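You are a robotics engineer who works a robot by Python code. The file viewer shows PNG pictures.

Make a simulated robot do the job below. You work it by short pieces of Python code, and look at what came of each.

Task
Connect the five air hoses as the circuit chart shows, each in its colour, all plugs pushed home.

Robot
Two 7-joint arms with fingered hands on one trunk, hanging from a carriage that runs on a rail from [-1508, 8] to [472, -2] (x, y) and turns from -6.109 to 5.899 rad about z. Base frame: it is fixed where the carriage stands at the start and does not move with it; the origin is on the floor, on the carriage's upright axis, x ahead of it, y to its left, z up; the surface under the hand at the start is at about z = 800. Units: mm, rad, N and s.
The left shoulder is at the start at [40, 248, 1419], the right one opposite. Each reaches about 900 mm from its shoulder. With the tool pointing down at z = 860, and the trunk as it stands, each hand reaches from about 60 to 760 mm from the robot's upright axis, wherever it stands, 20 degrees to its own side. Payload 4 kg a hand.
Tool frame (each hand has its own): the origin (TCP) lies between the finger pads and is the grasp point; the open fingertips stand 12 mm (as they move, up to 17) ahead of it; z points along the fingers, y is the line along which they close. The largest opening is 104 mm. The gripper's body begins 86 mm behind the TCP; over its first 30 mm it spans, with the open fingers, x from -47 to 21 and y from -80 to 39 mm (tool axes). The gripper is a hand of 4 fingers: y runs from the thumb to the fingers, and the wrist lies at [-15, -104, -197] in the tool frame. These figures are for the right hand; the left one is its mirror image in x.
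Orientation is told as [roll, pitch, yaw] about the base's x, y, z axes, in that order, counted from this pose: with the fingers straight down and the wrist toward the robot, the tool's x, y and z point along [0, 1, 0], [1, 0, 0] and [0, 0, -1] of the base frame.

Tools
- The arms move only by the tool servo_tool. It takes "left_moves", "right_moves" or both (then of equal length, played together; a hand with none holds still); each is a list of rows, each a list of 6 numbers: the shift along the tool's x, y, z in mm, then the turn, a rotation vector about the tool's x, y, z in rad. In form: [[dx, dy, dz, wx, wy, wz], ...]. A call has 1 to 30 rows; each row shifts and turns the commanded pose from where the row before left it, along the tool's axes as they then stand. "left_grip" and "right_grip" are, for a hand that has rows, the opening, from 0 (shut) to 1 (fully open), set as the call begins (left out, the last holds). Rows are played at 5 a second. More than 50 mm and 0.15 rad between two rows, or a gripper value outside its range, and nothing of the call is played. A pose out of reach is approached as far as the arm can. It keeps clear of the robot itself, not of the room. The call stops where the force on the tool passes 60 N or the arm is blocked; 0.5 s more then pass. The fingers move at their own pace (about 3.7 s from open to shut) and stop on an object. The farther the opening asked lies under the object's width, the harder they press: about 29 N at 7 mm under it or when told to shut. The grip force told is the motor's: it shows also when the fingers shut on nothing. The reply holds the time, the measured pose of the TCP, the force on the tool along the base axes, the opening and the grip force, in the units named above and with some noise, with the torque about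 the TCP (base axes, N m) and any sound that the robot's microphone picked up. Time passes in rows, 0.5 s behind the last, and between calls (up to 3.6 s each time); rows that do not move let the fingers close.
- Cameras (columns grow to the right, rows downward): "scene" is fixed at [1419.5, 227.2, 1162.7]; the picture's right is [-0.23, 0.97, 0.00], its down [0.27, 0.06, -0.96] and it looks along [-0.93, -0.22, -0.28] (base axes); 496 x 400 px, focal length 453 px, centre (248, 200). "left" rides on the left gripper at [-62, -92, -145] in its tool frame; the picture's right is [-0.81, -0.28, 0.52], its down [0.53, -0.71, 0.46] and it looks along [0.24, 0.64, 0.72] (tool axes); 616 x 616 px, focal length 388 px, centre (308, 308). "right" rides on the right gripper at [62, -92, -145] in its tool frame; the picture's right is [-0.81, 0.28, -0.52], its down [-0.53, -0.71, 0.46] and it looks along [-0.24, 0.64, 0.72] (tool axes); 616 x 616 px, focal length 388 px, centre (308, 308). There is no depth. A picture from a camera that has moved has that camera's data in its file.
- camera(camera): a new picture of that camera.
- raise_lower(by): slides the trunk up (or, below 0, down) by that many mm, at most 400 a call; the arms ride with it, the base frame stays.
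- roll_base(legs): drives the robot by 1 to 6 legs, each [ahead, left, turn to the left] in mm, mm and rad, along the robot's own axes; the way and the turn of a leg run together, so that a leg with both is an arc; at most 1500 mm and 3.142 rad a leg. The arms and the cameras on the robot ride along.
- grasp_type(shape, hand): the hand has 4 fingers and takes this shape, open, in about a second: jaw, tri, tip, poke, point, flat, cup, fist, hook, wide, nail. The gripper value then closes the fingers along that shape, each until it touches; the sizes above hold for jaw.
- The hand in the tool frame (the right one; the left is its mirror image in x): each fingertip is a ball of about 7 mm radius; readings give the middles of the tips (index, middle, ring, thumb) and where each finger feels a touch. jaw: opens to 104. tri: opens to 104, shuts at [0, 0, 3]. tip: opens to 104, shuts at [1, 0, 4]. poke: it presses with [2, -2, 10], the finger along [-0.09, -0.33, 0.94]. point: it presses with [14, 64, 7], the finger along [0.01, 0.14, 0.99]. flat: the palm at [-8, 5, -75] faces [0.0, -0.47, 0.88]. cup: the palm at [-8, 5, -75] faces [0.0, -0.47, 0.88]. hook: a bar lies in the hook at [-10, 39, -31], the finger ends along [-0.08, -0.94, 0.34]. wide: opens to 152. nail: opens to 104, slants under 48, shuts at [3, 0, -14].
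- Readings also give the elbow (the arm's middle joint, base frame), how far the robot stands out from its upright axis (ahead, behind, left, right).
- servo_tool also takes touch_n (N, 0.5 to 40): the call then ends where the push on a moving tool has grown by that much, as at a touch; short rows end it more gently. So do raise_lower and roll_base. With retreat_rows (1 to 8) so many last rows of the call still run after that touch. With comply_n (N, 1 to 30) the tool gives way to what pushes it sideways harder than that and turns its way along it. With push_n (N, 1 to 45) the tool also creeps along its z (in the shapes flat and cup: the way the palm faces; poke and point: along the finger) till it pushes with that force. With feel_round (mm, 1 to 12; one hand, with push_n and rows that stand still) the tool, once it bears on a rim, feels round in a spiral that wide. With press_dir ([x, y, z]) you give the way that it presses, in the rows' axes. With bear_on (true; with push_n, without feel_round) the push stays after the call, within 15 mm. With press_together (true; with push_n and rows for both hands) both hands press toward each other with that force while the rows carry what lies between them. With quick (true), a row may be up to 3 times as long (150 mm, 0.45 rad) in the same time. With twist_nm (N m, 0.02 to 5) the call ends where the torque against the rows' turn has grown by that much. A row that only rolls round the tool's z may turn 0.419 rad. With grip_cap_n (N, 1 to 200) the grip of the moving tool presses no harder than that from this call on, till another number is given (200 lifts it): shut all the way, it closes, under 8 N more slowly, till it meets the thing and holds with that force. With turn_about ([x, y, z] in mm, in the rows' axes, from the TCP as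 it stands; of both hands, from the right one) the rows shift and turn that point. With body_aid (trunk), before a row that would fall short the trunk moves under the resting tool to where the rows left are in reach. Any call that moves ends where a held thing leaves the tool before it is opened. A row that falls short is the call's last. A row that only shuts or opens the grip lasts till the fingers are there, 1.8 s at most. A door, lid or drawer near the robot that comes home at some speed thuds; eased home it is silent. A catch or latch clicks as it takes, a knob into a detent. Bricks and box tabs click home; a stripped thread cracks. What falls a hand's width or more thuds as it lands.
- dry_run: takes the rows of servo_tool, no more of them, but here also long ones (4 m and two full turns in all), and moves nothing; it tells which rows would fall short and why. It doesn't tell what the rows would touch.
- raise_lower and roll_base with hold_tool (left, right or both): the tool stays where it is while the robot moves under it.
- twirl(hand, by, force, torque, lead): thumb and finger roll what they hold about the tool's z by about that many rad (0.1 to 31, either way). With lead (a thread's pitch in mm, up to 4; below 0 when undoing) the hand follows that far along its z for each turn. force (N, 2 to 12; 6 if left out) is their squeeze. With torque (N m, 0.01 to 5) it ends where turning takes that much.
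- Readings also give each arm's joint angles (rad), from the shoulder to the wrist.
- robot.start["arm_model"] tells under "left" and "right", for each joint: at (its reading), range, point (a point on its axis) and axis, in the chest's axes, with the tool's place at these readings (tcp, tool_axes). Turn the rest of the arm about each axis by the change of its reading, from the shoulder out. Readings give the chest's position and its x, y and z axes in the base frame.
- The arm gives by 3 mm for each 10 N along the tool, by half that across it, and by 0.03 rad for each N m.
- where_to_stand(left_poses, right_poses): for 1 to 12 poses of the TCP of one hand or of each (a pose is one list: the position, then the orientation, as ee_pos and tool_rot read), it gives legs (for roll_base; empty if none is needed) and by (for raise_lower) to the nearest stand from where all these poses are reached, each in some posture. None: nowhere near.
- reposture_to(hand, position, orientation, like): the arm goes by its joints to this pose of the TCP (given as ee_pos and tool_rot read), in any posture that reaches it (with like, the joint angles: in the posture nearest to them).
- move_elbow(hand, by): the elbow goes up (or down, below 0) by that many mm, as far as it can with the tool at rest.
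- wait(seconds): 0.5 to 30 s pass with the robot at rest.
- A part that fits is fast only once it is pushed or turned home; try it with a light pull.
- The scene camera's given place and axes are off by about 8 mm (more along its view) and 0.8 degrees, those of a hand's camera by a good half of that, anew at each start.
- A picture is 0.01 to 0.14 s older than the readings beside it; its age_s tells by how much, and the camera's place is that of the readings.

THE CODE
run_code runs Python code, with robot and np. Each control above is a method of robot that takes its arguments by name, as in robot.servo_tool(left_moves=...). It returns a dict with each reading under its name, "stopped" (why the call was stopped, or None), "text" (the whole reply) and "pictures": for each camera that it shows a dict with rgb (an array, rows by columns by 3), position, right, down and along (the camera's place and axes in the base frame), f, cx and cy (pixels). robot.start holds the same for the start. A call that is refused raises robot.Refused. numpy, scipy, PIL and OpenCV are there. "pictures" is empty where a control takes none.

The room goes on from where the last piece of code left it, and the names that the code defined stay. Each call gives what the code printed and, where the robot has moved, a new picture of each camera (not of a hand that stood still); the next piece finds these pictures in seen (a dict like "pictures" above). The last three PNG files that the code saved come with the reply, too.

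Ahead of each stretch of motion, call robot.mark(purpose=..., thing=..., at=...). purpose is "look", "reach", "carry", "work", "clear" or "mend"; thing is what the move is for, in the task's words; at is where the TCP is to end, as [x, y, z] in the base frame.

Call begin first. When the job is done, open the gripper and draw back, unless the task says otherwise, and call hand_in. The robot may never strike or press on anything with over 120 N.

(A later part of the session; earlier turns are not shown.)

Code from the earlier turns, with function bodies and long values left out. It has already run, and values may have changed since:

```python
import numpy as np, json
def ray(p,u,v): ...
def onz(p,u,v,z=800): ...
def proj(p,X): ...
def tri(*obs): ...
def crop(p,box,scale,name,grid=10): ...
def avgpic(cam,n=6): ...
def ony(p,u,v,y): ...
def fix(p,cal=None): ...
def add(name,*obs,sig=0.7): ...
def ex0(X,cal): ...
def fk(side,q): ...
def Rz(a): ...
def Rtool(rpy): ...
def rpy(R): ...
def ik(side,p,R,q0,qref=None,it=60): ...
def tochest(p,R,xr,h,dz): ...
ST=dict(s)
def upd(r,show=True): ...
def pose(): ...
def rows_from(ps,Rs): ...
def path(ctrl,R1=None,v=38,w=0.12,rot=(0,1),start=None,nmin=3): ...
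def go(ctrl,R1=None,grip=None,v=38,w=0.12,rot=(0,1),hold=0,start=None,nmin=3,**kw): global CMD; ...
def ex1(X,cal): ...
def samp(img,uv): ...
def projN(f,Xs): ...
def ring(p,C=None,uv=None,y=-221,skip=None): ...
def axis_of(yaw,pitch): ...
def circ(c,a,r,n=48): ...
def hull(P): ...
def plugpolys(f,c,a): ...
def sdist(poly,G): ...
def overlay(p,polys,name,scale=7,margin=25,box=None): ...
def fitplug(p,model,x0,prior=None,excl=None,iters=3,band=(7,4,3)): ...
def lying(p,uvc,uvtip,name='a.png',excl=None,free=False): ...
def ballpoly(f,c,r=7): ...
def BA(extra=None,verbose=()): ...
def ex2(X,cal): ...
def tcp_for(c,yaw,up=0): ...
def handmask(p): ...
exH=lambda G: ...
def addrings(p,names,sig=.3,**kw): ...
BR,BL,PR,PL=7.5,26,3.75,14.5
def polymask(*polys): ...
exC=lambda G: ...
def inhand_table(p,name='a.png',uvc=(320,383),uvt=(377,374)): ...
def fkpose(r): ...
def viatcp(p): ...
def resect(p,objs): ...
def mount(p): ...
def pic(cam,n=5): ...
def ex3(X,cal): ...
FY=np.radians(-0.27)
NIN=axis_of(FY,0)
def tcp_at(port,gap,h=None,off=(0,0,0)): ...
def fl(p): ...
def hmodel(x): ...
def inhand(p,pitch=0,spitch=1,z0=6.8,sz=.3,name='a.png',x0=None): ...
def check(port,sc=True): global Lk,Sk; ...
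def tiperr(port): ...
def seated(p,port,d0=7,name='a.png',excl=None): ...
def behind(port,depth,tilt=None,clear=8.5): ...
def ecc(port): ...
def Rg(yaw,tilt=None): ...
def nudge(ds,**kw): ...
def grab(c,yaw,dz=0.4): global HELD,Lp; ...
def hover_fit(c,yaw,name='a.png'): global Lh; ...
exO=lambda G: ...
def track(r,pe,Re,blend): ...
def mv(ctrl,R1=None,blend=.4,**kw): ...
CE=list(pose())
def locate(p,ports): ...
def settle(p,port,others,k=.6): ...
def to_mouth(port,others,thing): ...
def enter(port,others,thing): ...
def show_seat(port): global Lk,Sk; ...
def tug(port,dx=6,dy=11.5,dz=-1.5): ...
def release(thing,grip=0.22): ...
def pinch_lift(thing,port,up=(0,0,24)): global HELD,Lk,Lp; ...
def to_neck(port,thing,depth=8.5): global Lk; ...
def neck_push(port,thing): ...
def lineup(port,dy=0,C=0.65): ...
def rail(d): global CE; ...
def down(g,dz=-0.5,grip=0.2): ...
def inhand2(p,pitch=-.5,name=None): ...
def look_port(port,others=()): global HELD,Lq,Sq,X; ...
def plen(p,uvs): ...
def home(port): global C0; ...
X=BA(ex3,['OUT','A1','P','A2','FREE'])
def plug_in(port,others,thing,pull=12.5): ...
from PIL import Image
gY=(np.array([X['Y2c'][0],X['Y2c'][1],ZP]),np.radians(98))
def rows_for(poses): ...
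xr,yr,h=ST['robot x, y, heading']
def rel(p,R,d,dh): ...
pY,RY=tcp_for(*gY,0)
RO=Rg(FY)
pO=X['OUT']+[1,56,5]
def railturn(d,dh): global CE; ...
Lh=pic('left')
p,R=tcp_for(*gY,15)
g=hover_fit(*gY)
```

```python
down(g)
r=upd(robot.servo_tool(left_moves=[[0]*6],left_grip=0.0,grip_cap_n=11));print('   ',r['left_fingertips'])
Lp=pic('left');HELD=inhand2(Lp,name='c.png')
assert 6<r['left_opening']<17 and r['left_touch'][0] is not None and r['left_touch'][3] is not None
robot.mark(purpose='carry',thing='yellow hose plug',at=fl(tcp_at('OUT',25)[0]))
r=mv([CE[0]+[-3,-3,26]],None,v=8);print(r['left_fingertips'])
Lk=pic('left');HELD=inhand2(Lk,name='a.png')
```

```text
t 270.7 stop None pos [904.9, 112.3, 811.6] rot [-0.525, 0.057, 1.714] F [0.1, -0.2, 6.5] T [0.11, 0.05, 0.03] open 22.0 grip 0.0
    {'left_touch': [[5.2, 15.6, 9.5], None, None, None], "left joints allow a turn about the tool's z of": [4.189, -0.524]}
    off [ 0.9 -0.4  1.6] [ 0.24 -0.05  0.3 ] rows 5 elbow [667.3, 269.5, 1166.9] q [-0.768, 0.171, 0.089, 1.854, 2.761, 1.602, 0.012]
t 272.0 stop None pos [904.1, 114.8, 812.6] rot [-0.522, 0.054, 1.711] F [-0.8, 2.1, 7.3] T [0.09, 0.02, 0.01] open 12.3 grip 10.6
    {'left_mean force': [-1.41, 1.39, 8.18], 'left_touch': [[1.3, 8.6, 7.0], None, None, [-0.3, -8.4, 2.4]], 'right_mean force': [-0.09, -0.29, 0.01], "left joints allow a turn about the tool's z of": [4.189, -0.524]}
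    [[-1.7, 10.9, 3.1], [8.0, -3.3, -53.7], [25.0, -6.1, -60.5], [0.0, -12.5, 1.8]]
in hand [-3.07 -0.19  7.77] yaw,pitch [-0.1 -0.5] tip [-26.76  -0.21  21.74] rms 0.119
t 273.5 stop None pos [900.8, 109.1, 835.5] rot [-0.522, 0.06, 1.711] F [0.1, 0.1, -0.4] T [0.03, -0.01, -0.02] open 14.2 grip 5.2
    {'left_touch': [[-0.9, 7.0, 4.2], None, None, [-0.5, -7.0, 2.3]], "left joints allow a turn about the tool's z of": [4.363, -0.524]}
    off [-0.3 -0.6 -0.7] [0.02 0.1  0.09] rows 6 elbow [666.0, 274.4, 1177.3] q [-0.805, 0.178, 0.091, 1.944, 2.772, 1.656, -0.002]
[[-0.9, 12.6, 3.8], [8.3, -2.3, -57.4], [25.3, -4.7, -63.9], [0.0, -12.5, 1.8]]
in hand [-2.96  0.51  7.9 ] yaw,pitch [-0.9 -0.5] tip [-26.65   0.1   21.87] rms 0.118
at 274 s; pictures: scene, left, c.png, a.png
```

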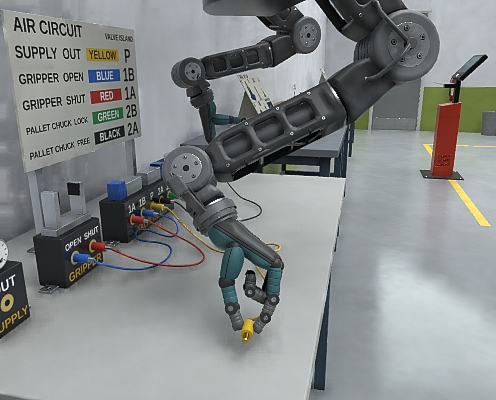

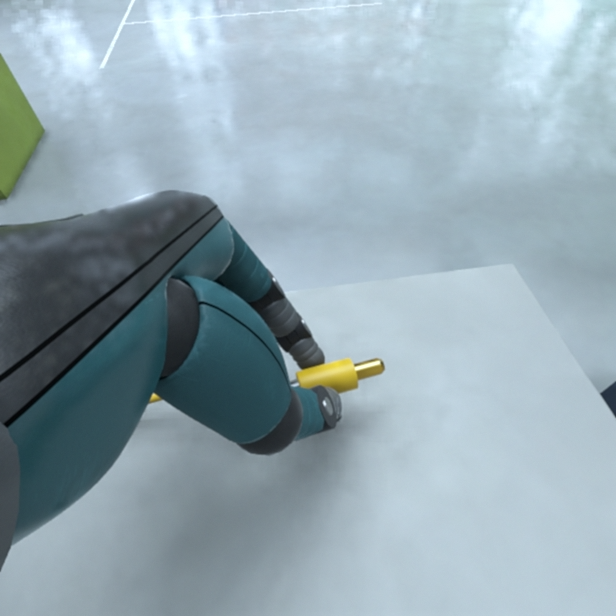

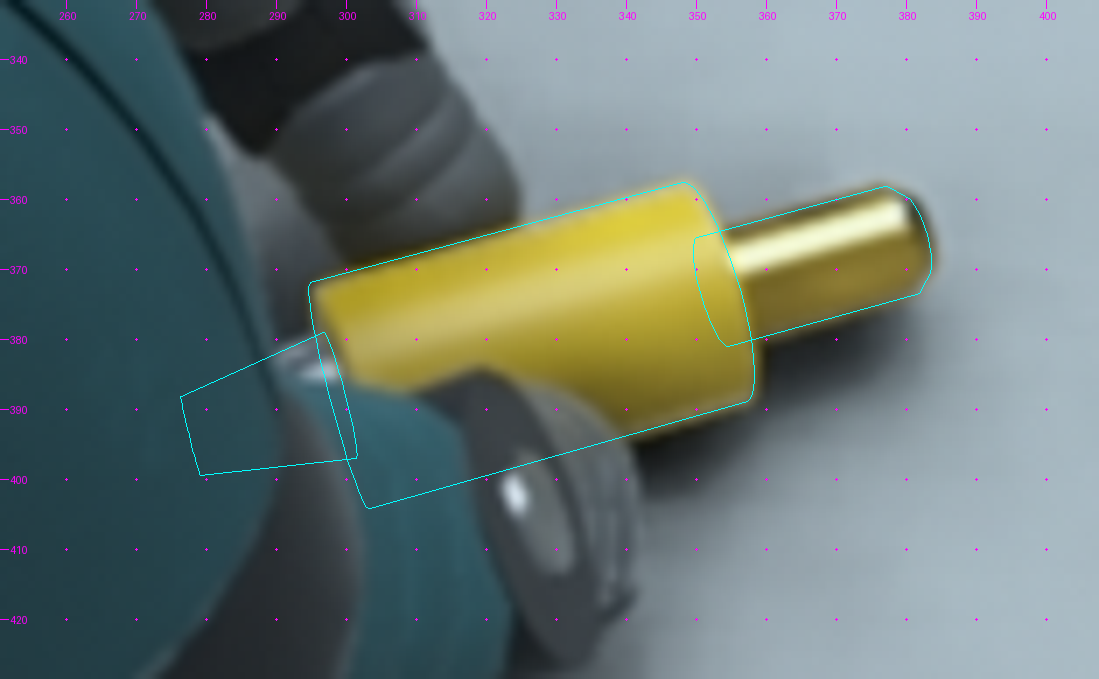

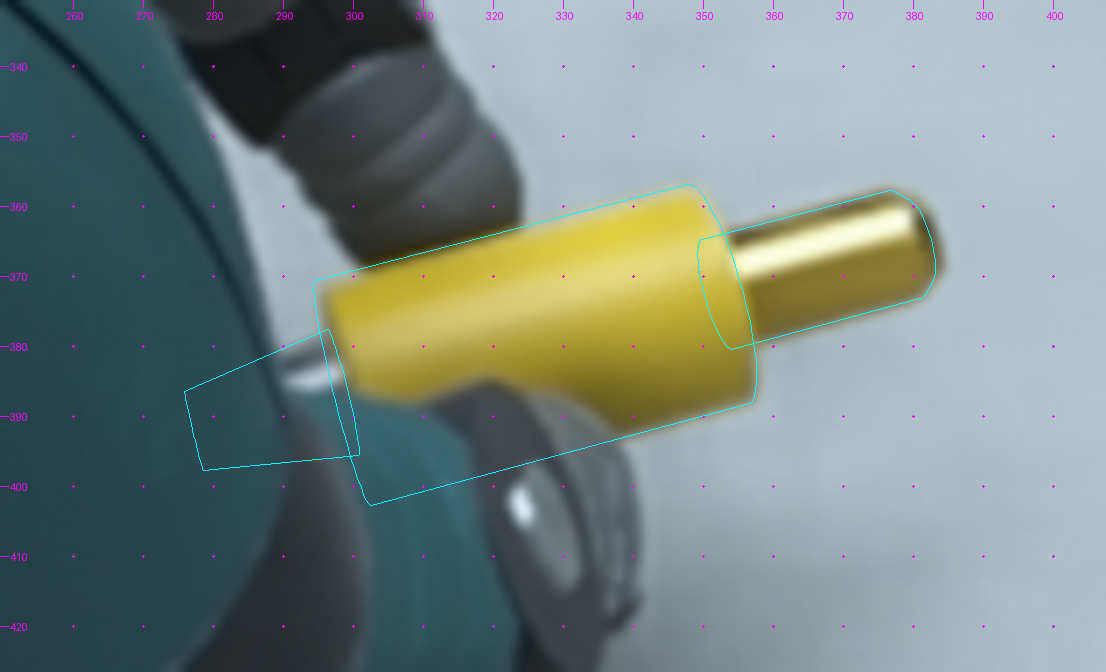

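```python
p,R=tcp_at('OUT',25)
r=mv([[912,45,872],p+[-4,85,22],p],R,v=24,w=0.11,rot=(0,.9))
look_port('OUT',[])
```

```text
t 277.7 stop None pos [939.6, -166.6, 850.2] rot [-0.53, 0.06, 0.015] F [0.4, 0.2, 0.6] T [-0.01, 0.0, 0.01] open 13.3 grip 4.8
    {'left_touch': [[-0.9, 7.8, 4.1], None, None, [-0.2, -8.2, 3.1]], "left joints allow a turn about the tool's z of": [5.585, -0.175]}
    off [-1.2 -0.8  0.3] [ 0.1  -0.07  0.27] rows 19 elbow [845.8, 247.8, 1200.4] q [-0.583, 0.742, -0.271, 1.904, 2.723, 0.867, -0.799]
OUT [427.3 351.8] [-0.8  0.   0.7] (np.float64(12.26), 72, 0.08)
scene [ 7.8 -0.8 12.2] [-0.39 -0.34  0.03] sd [1.5 1.3 1.6] [0.06 0.08 0.14]
left [-3.   2.5  4.4] [0.07 0.26 0.35] sd [0.6 0.7 0.7] [0.07 0.08 0.07]
right [ 3.1  2.8 -1.4] [ 0.18 -0.1  -0.21] sd [1.1 1.4 1.2] [0.16 0.16 0.13]
cost 30.7 known [[0.9, -0.1], [1.1, 0.1], [1.8, 1.6], [0.3, -0.2]] maxpic 1.7
OUT [ 940.6 -224.9  844.6] [0.9 0.8 0.7] [[0.0, 0.1], [0.0, 0.2], [-0.1, 0.4], [0.2, -0.0], [-0.1, -0.0], [-0.0, -0.0]]
in hand [-3.05 -0.46  8.02] yaw,pitch [ 1.2 -0.5] tip [-26.76   0.14  21.93] rms 0.12
at 278 s; pictures: scene, left, a.png, b.png
```

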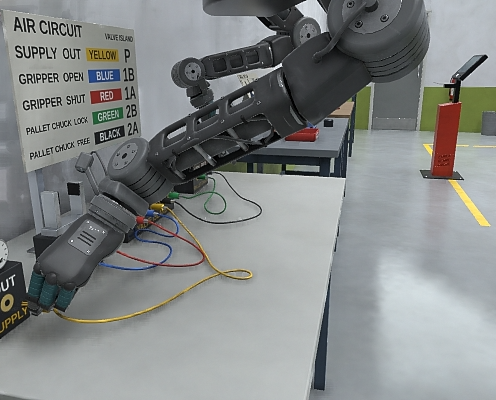

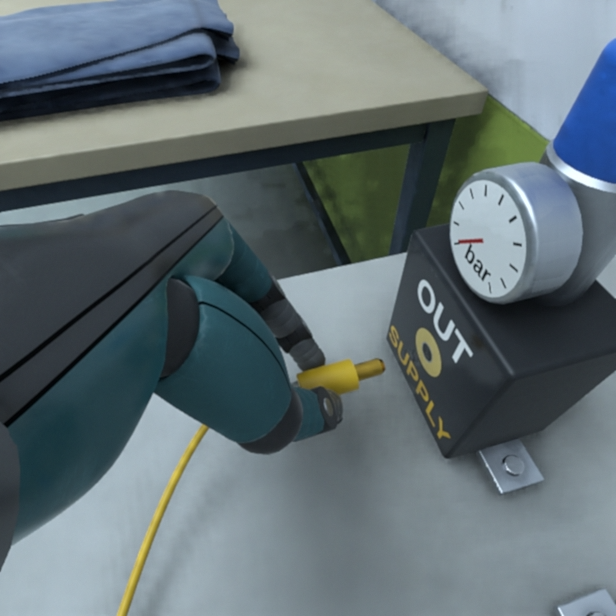

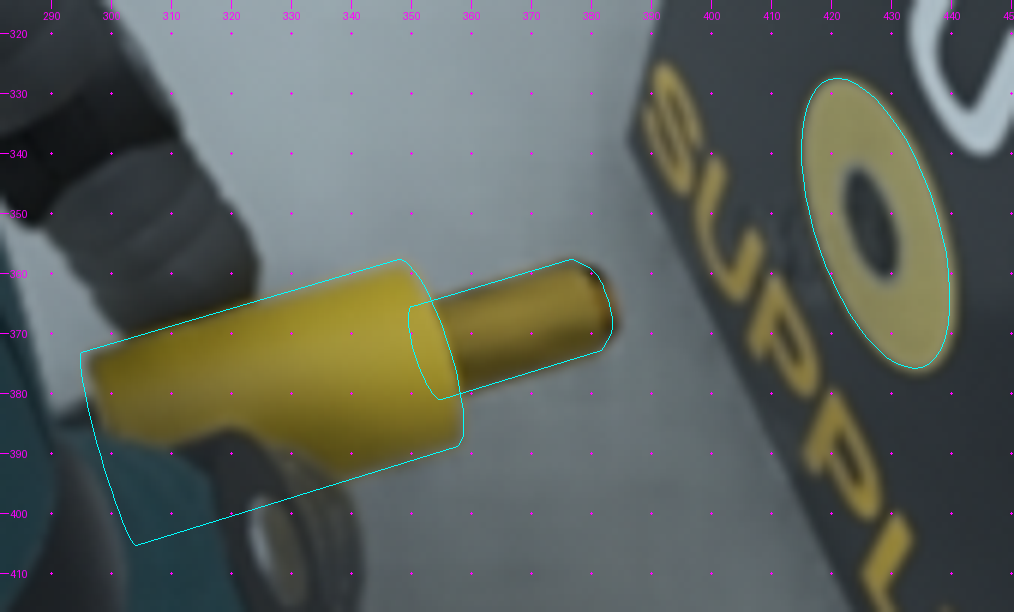

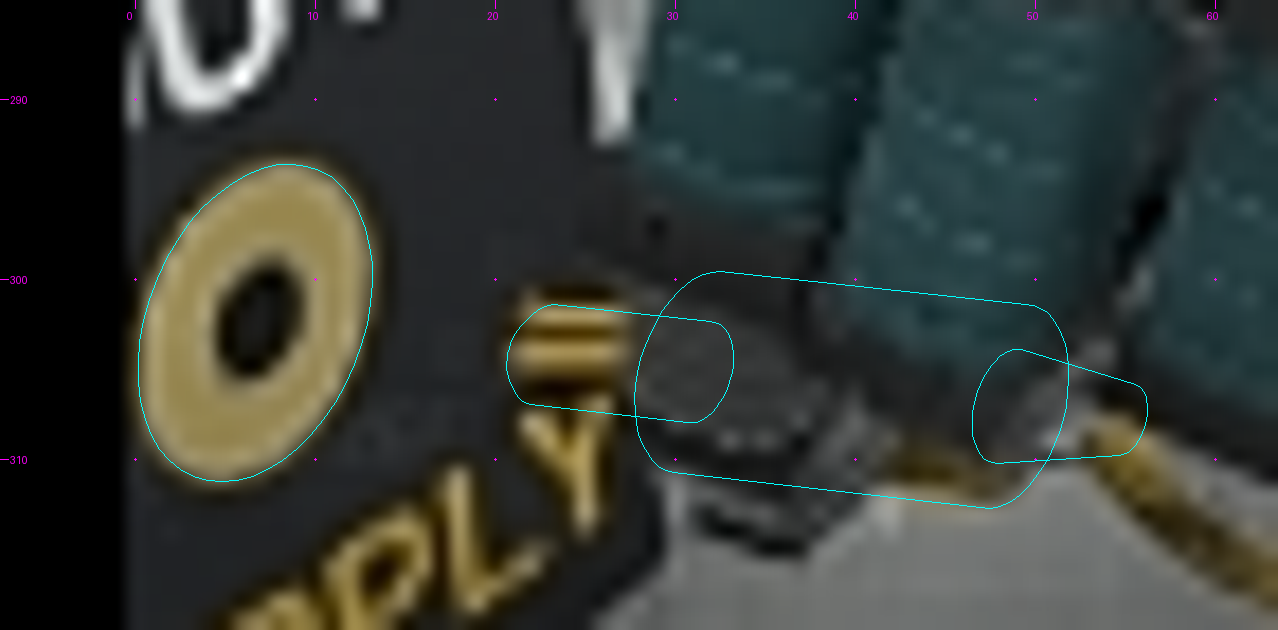

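```python
to_mouth('OUT',[],'yellow hose plug')
```

```text
reading corr [ 0.2  0.2 -0. ] true tip-port [-0.4 24.4  0.2]
t 279.0 stop None pos [941.3, -186.6, 850.6] rot [-0.53, 0.059, -0.025] F [0.2, -0.4, -0.3] T [-0.01, 0.01, 0.0] open 13.3 grip 4.9
    {'left_touch': [[-0.9, 7.4, 4.3], None, None, [-0.2, -7.7, 2.9]], "left joints allow a turn about the tool's z of": [0.873, -0.175]}
    off [-0.4  0.1  0.6] [ 0.11 -0.11  0.08] rows 5 elbow [853.0, 237.4, 1194.4] q [-0.518, 0.749, -0.302, 1.88, 2.758, 0.855, -0.845]
tip-port [-0.29  4.16  0.56] tips [-0.5, 12.2, 3.9] [0.1, -13.8, 2.6]
reading corr [ 0.1  0.4 -0.1] true tip-port [-0.2  4.5  0.5]
at 279 s; pictures: scene, left, a.png, b.png
```

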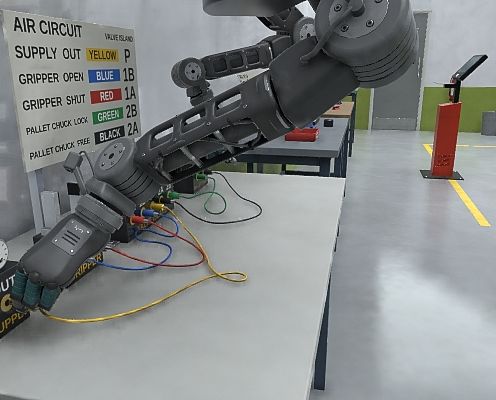

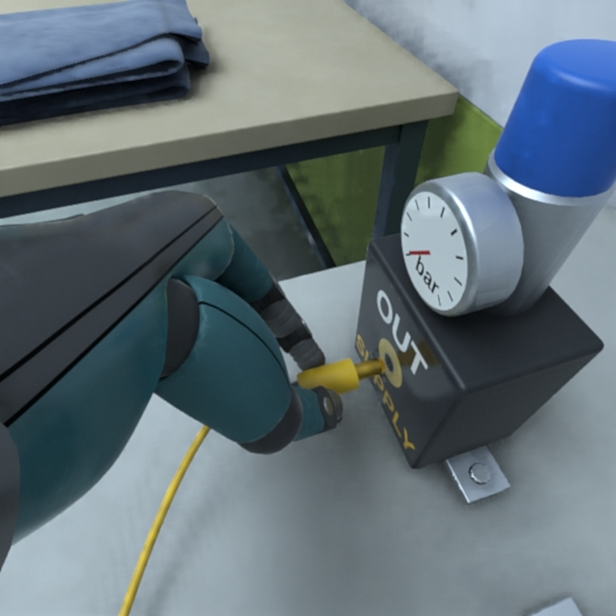

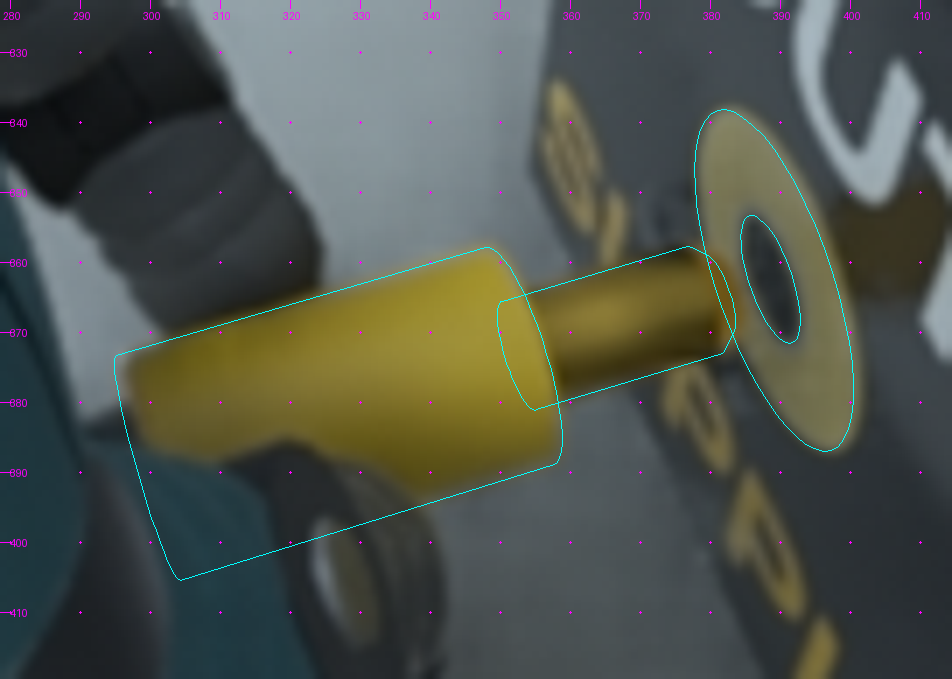

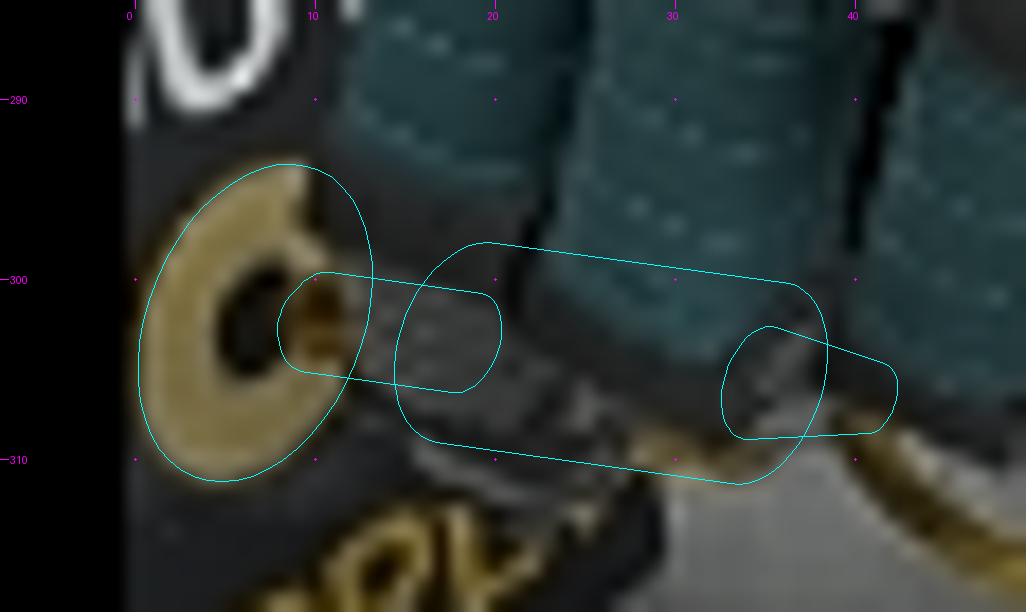

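```python
d=robot.dry_run(left_moves=[list(map(float,np.r_[CE[1].T@np.array([-.8,-4,.3]),0,0,0]))]*9)['text'];print(d)
assert 'every row is in reach' in d
r=plug_in('OUT',[],'yellow hose plug',14.5)
```

```text
every row is in reach
left fingertips at the last pose, as now bent (base frame): [[946.0, -226.0, 849.0], [936.0, -186.0, 899.0], [933.0, -168.0, 895.0], [920.0, -223.0, 851.0]]
t 280.3 stop None pos [941.8, -195.3, 849.5] rot [-0.528, 0.059, -0.025] F [-0.3, 2.1, 0.0] T [0.01, -0.02, 0.04] open 13.3 grip 7.0
    {'left_touch': [[-0.5, 7.4, 3.7], None, None, [1.2, -8.0, 2.9]], "left joints allow a turn about the tool's z of": [0.873, -0.175]}
tip-port [ 0.2  -4.53 -0.61] tips [-0.5, 12.2, 3.9] [-0.5, -12.8, 3.2]
true [ 0.6 -3.8 -0.6]
t 282.9 stop None pos [938.4, -207.8, 850.9] rot [-0.516, 0.054, -0.014] F [6.4, 14.0, -1.1] T [0.07, -0.03, 0.16] open 12.3 grip 16.2
    {'left_mean force': [6.15, 14.83, -0.95], 'left_touch': [[-2.6, 9.0, 5.1], None, None, [1.4, -5.1, 3.6]], 'right_mean force': [-0.15, -0.1, 0.36], "left joints allow a turn about the tool's z of": [0.873, -0.175], 'heard': 'snap'}
moment at pin [-43.   6.  -2.] force line offset x,z [-0.1  2.9]
tip-port [ -2.8 -17.    0.4] [-2.8, 13.1, 4.2] [0.4, -10.0, 1.9]
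t 284.6 stop None pos [942.5, -208.2, 854.7] rot [-0.546, 0.06, -0.03] F [0.3, -4.7, 6.6] T [-0.01, -0.02, -0.01] open 8.5 grip 14.2
    {'left_mean force': [0.52, -4.91, 6.46], 'left_touch': [[1.3, 3.6, 8.8], None, None, [-1.9, -7.2, 8.7]], 'right_mean force': [0.29, 0.0, -0.07], "left joints allow a turn about the tool's z of": [0.873, -0.175]}
tip-port [  0.8 -17.5   5.2] [-1.5, 5.9, 2.0] [-5.3, -7.4, 0.9]
at 285 s; pictures: scene, left, a.png, b.png
```

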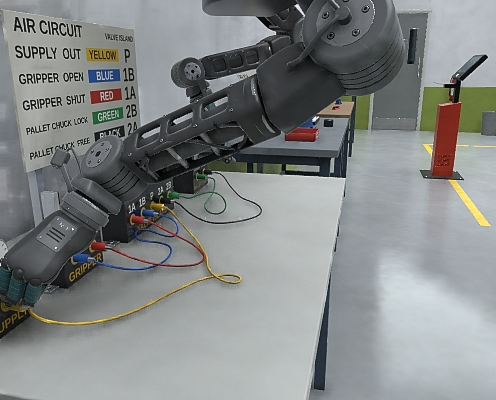

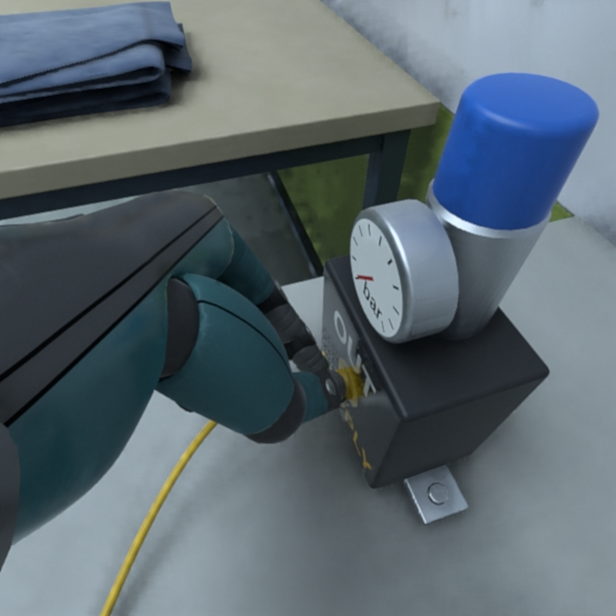

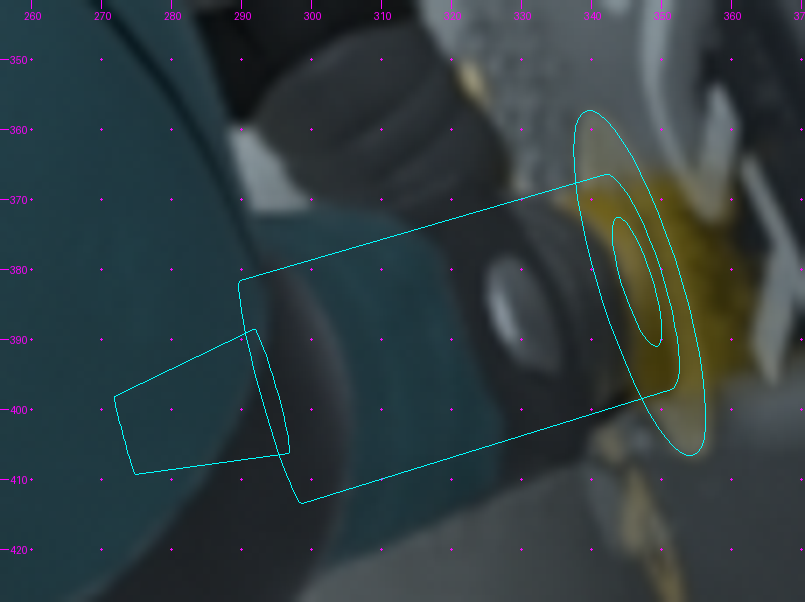

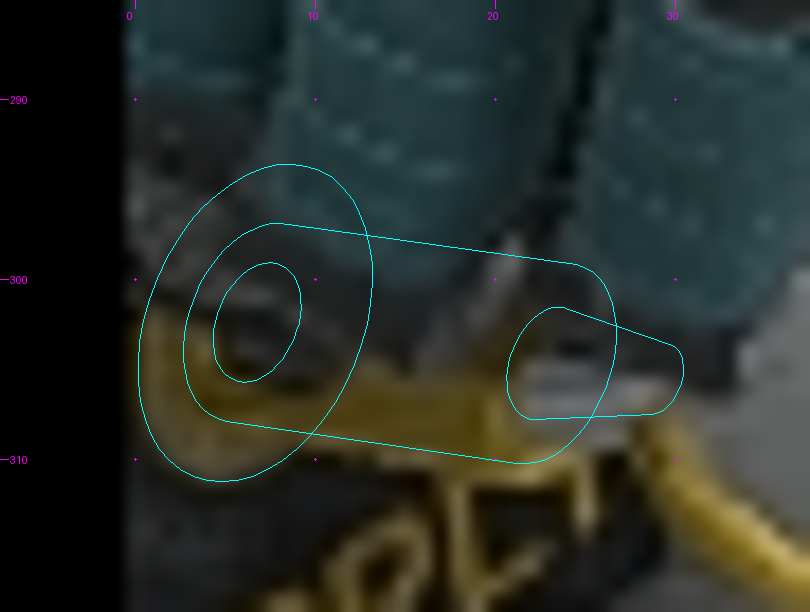

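```python
release('yellow hose plug',0.24)
end=np.array([925.,-60,960])
robot.mark(purpose='clear',thing='yellow hose plug',at=fl(end))
r=mv([CE[0]+[0,24,50],end],None,v=30,grip=0.6)
Lk=pic('left',8);Sk=pic('scene',12)
seated(Lk,'OUT',14.5,'a.png');seated(Sk,'OUT',14.5,'b.png')
im=Image.fromarray(np.clip(Sk['rgb']*1.15,0,255).astype(np.uint8)).crop((0,140,280,345)).resize((1400,1025),Image.LANCZOS);im.save('s.png')
```

```text
t 286.4 stop None pos [942.7, -207.8, 857.4] rot [-0.552, 0.058, -0.028] F [0.1, 1.1, -0.3] T [0.01, 0.02, 0.05] open 23.2 grip 0.0
    {'left_mean force': [-0.08, -0.27, 0.47], 'right_mean force': [0.08, 0.41, 0.18], "left joints allow a turn about the tool's z of": [0.873, 0.0]}
t 289.1 stop None pos [925.3, -59.3, 960.7] rot [-0.537, 0.063, -0.03] F [-1.0, 0.5, 0.4] T [0.01, 0.0, 0.01] open 63.7 grip 0.0
    {"left joints allow a turn about the tool's z of": [6.283, -0.175]}
    off [0.3 0.7 0.7] [-0.33  0.17 -0.21] rows 9 elbow [1008.6, 161.4, 1416.0] q [-0.812, 1.7, -0.595, 2.337, 2.637, 1.178, 0.141]
at 289 s; pictures: scene, left, a.png, b.png, s.png
```

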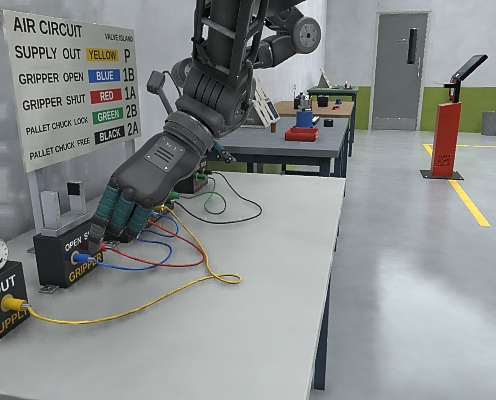

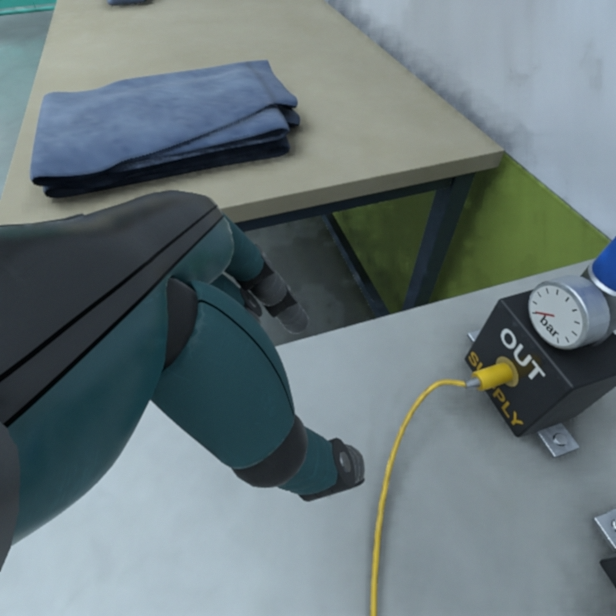

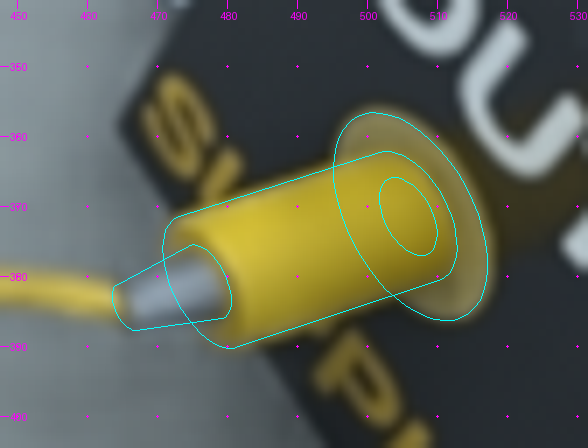

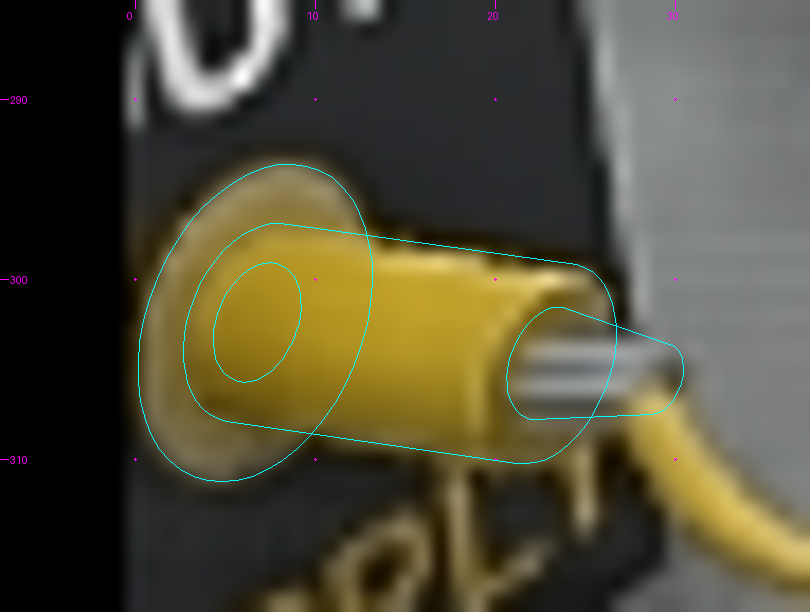

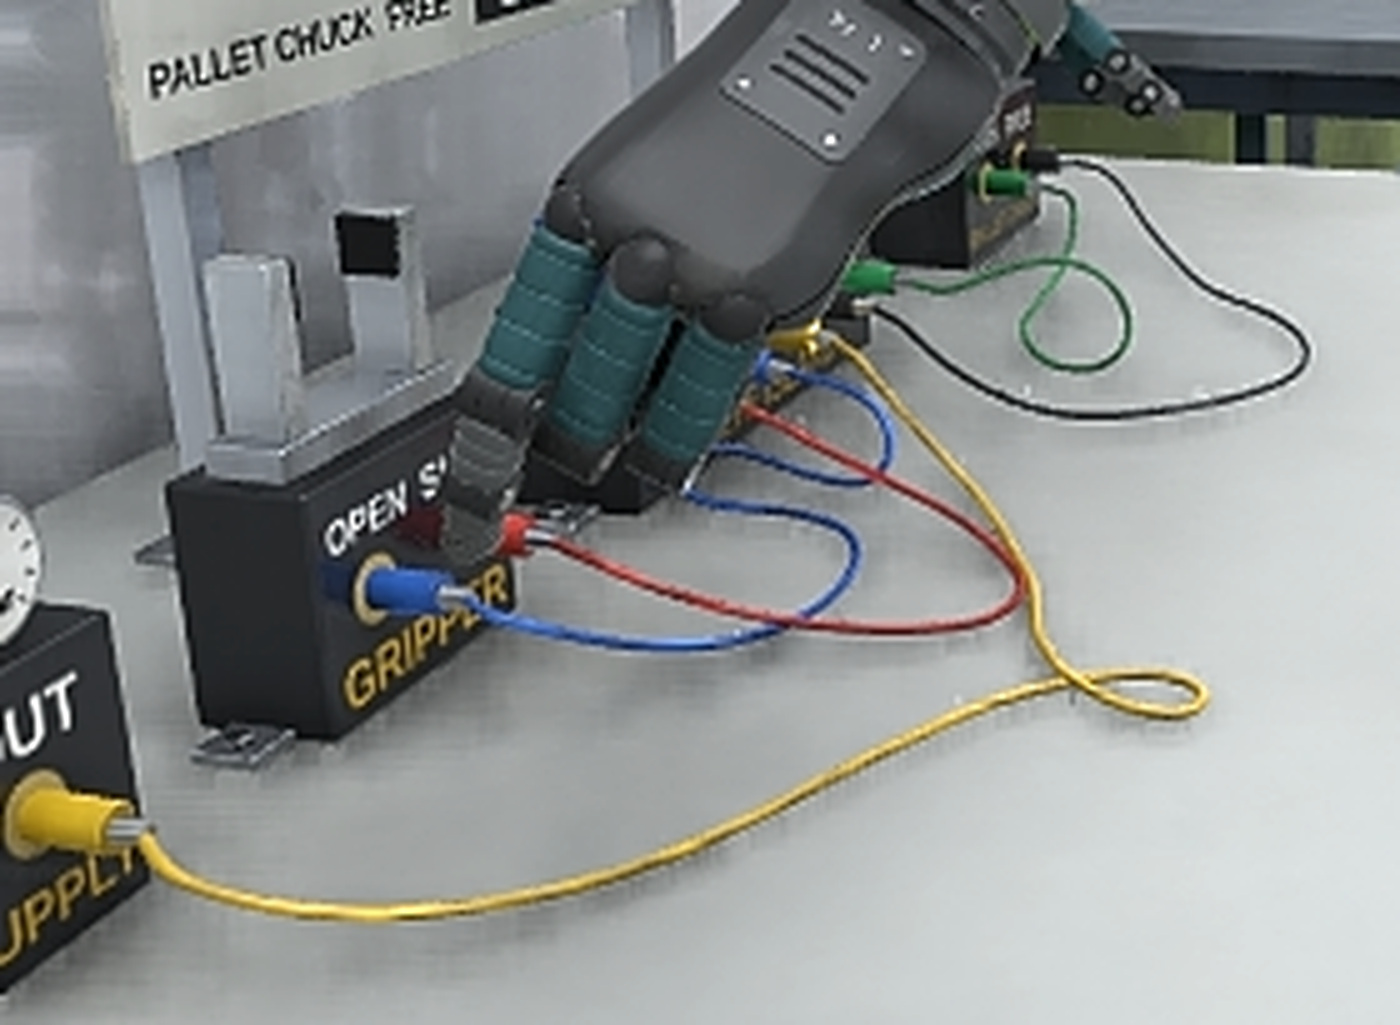

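```python
def allseat(P,ports,name,sc):
    f=fix(P);polys=()
    for k in ports:
        polys+=tuple(plugpolys(f,X[k]-NIN*(BL/2),NIN))
    overlay(P,polys,name,sc,margin=14)
allseat(Sq,['A1','B1','P','A2','B2'],'a.png',14)
allseat(Sk,['A1','B1','P','A2','B2','LOCK','FREE'],'b.png',10)
allseat(Sk,['OPEN','SHUT'],'c.png',14)
print(ST['left_opening'],ST['right_opening'],ST.get('left_touch'))
```

```text
63.7 103.3 [[1.3, 3.6, 8.8], None, None, [-1.9, -7.2, 8.7]]
at 289 s; pictures: a.png, b.png, c.png
```

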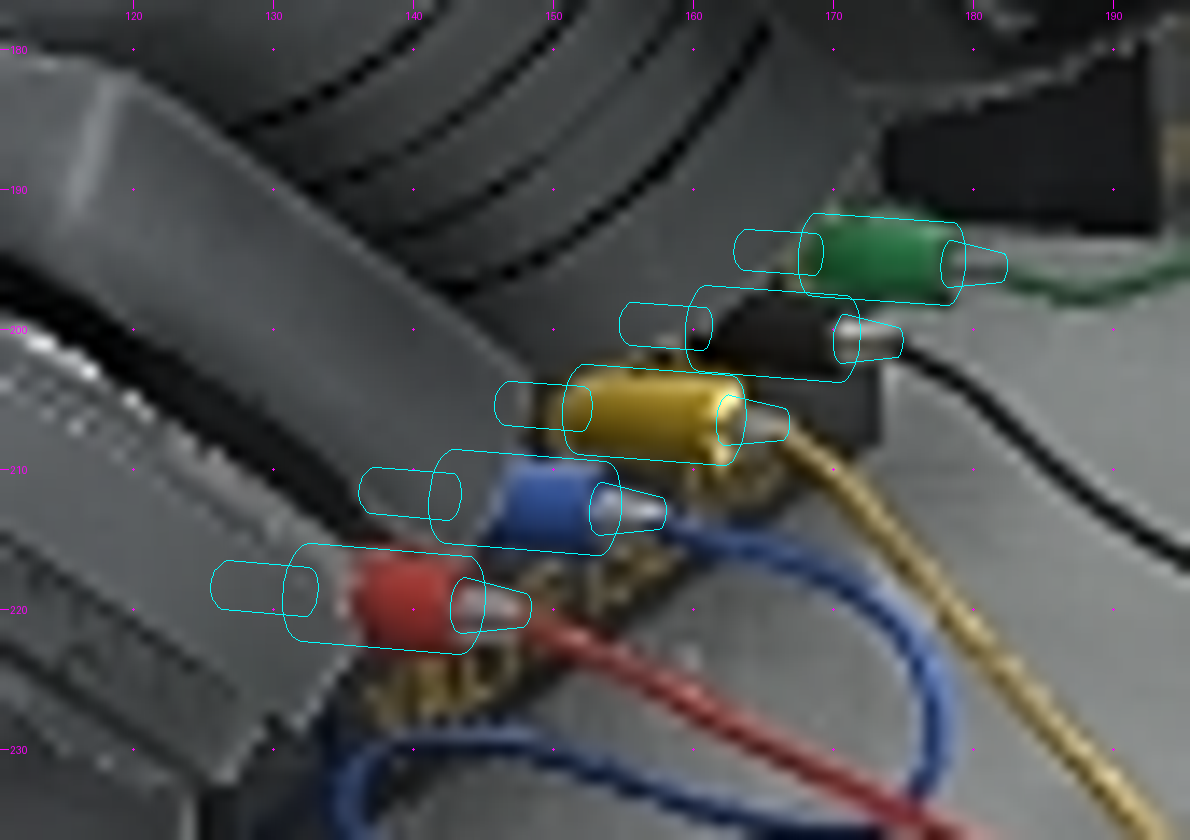

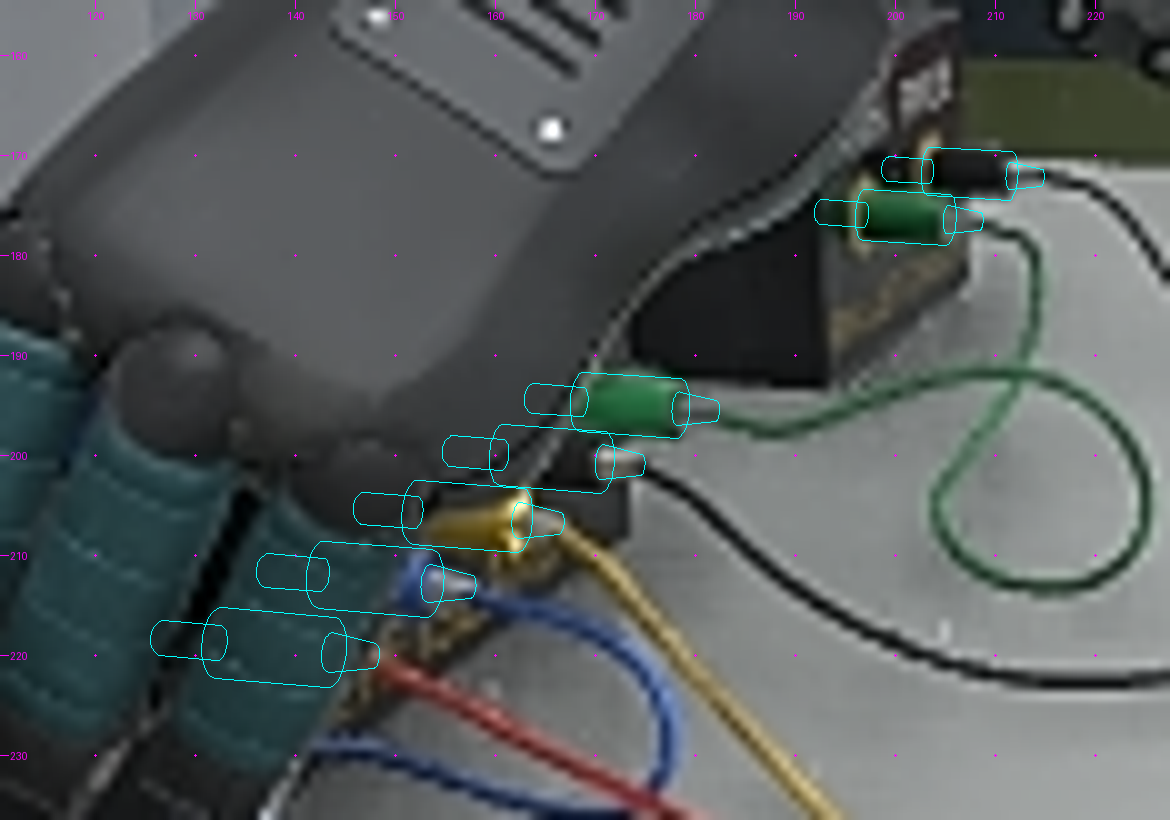

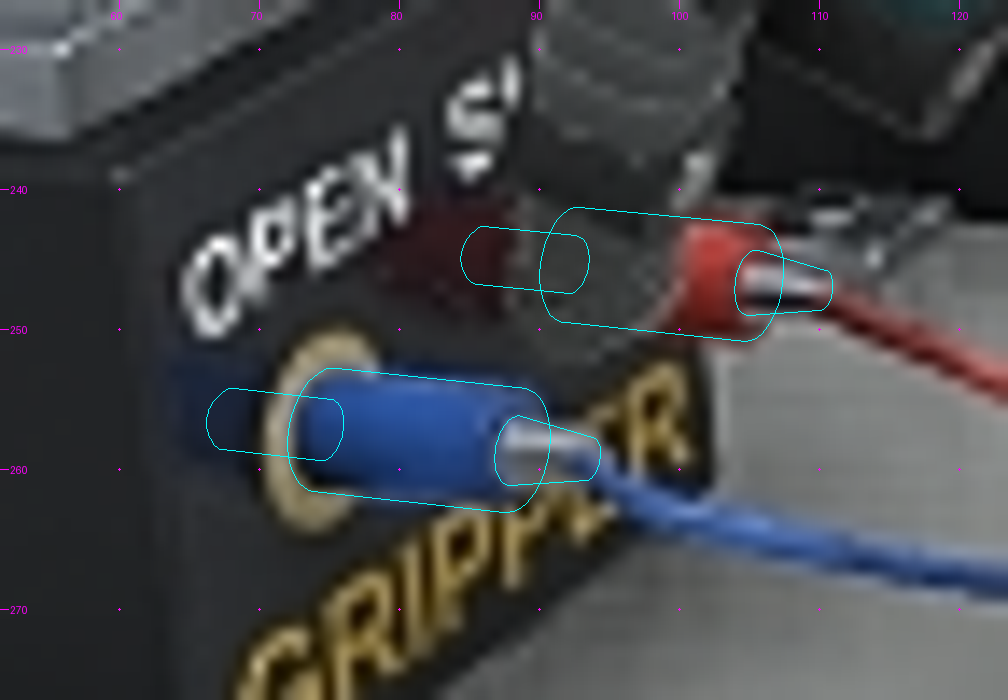

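Request:
hand_in()

```text
Handed in.
```

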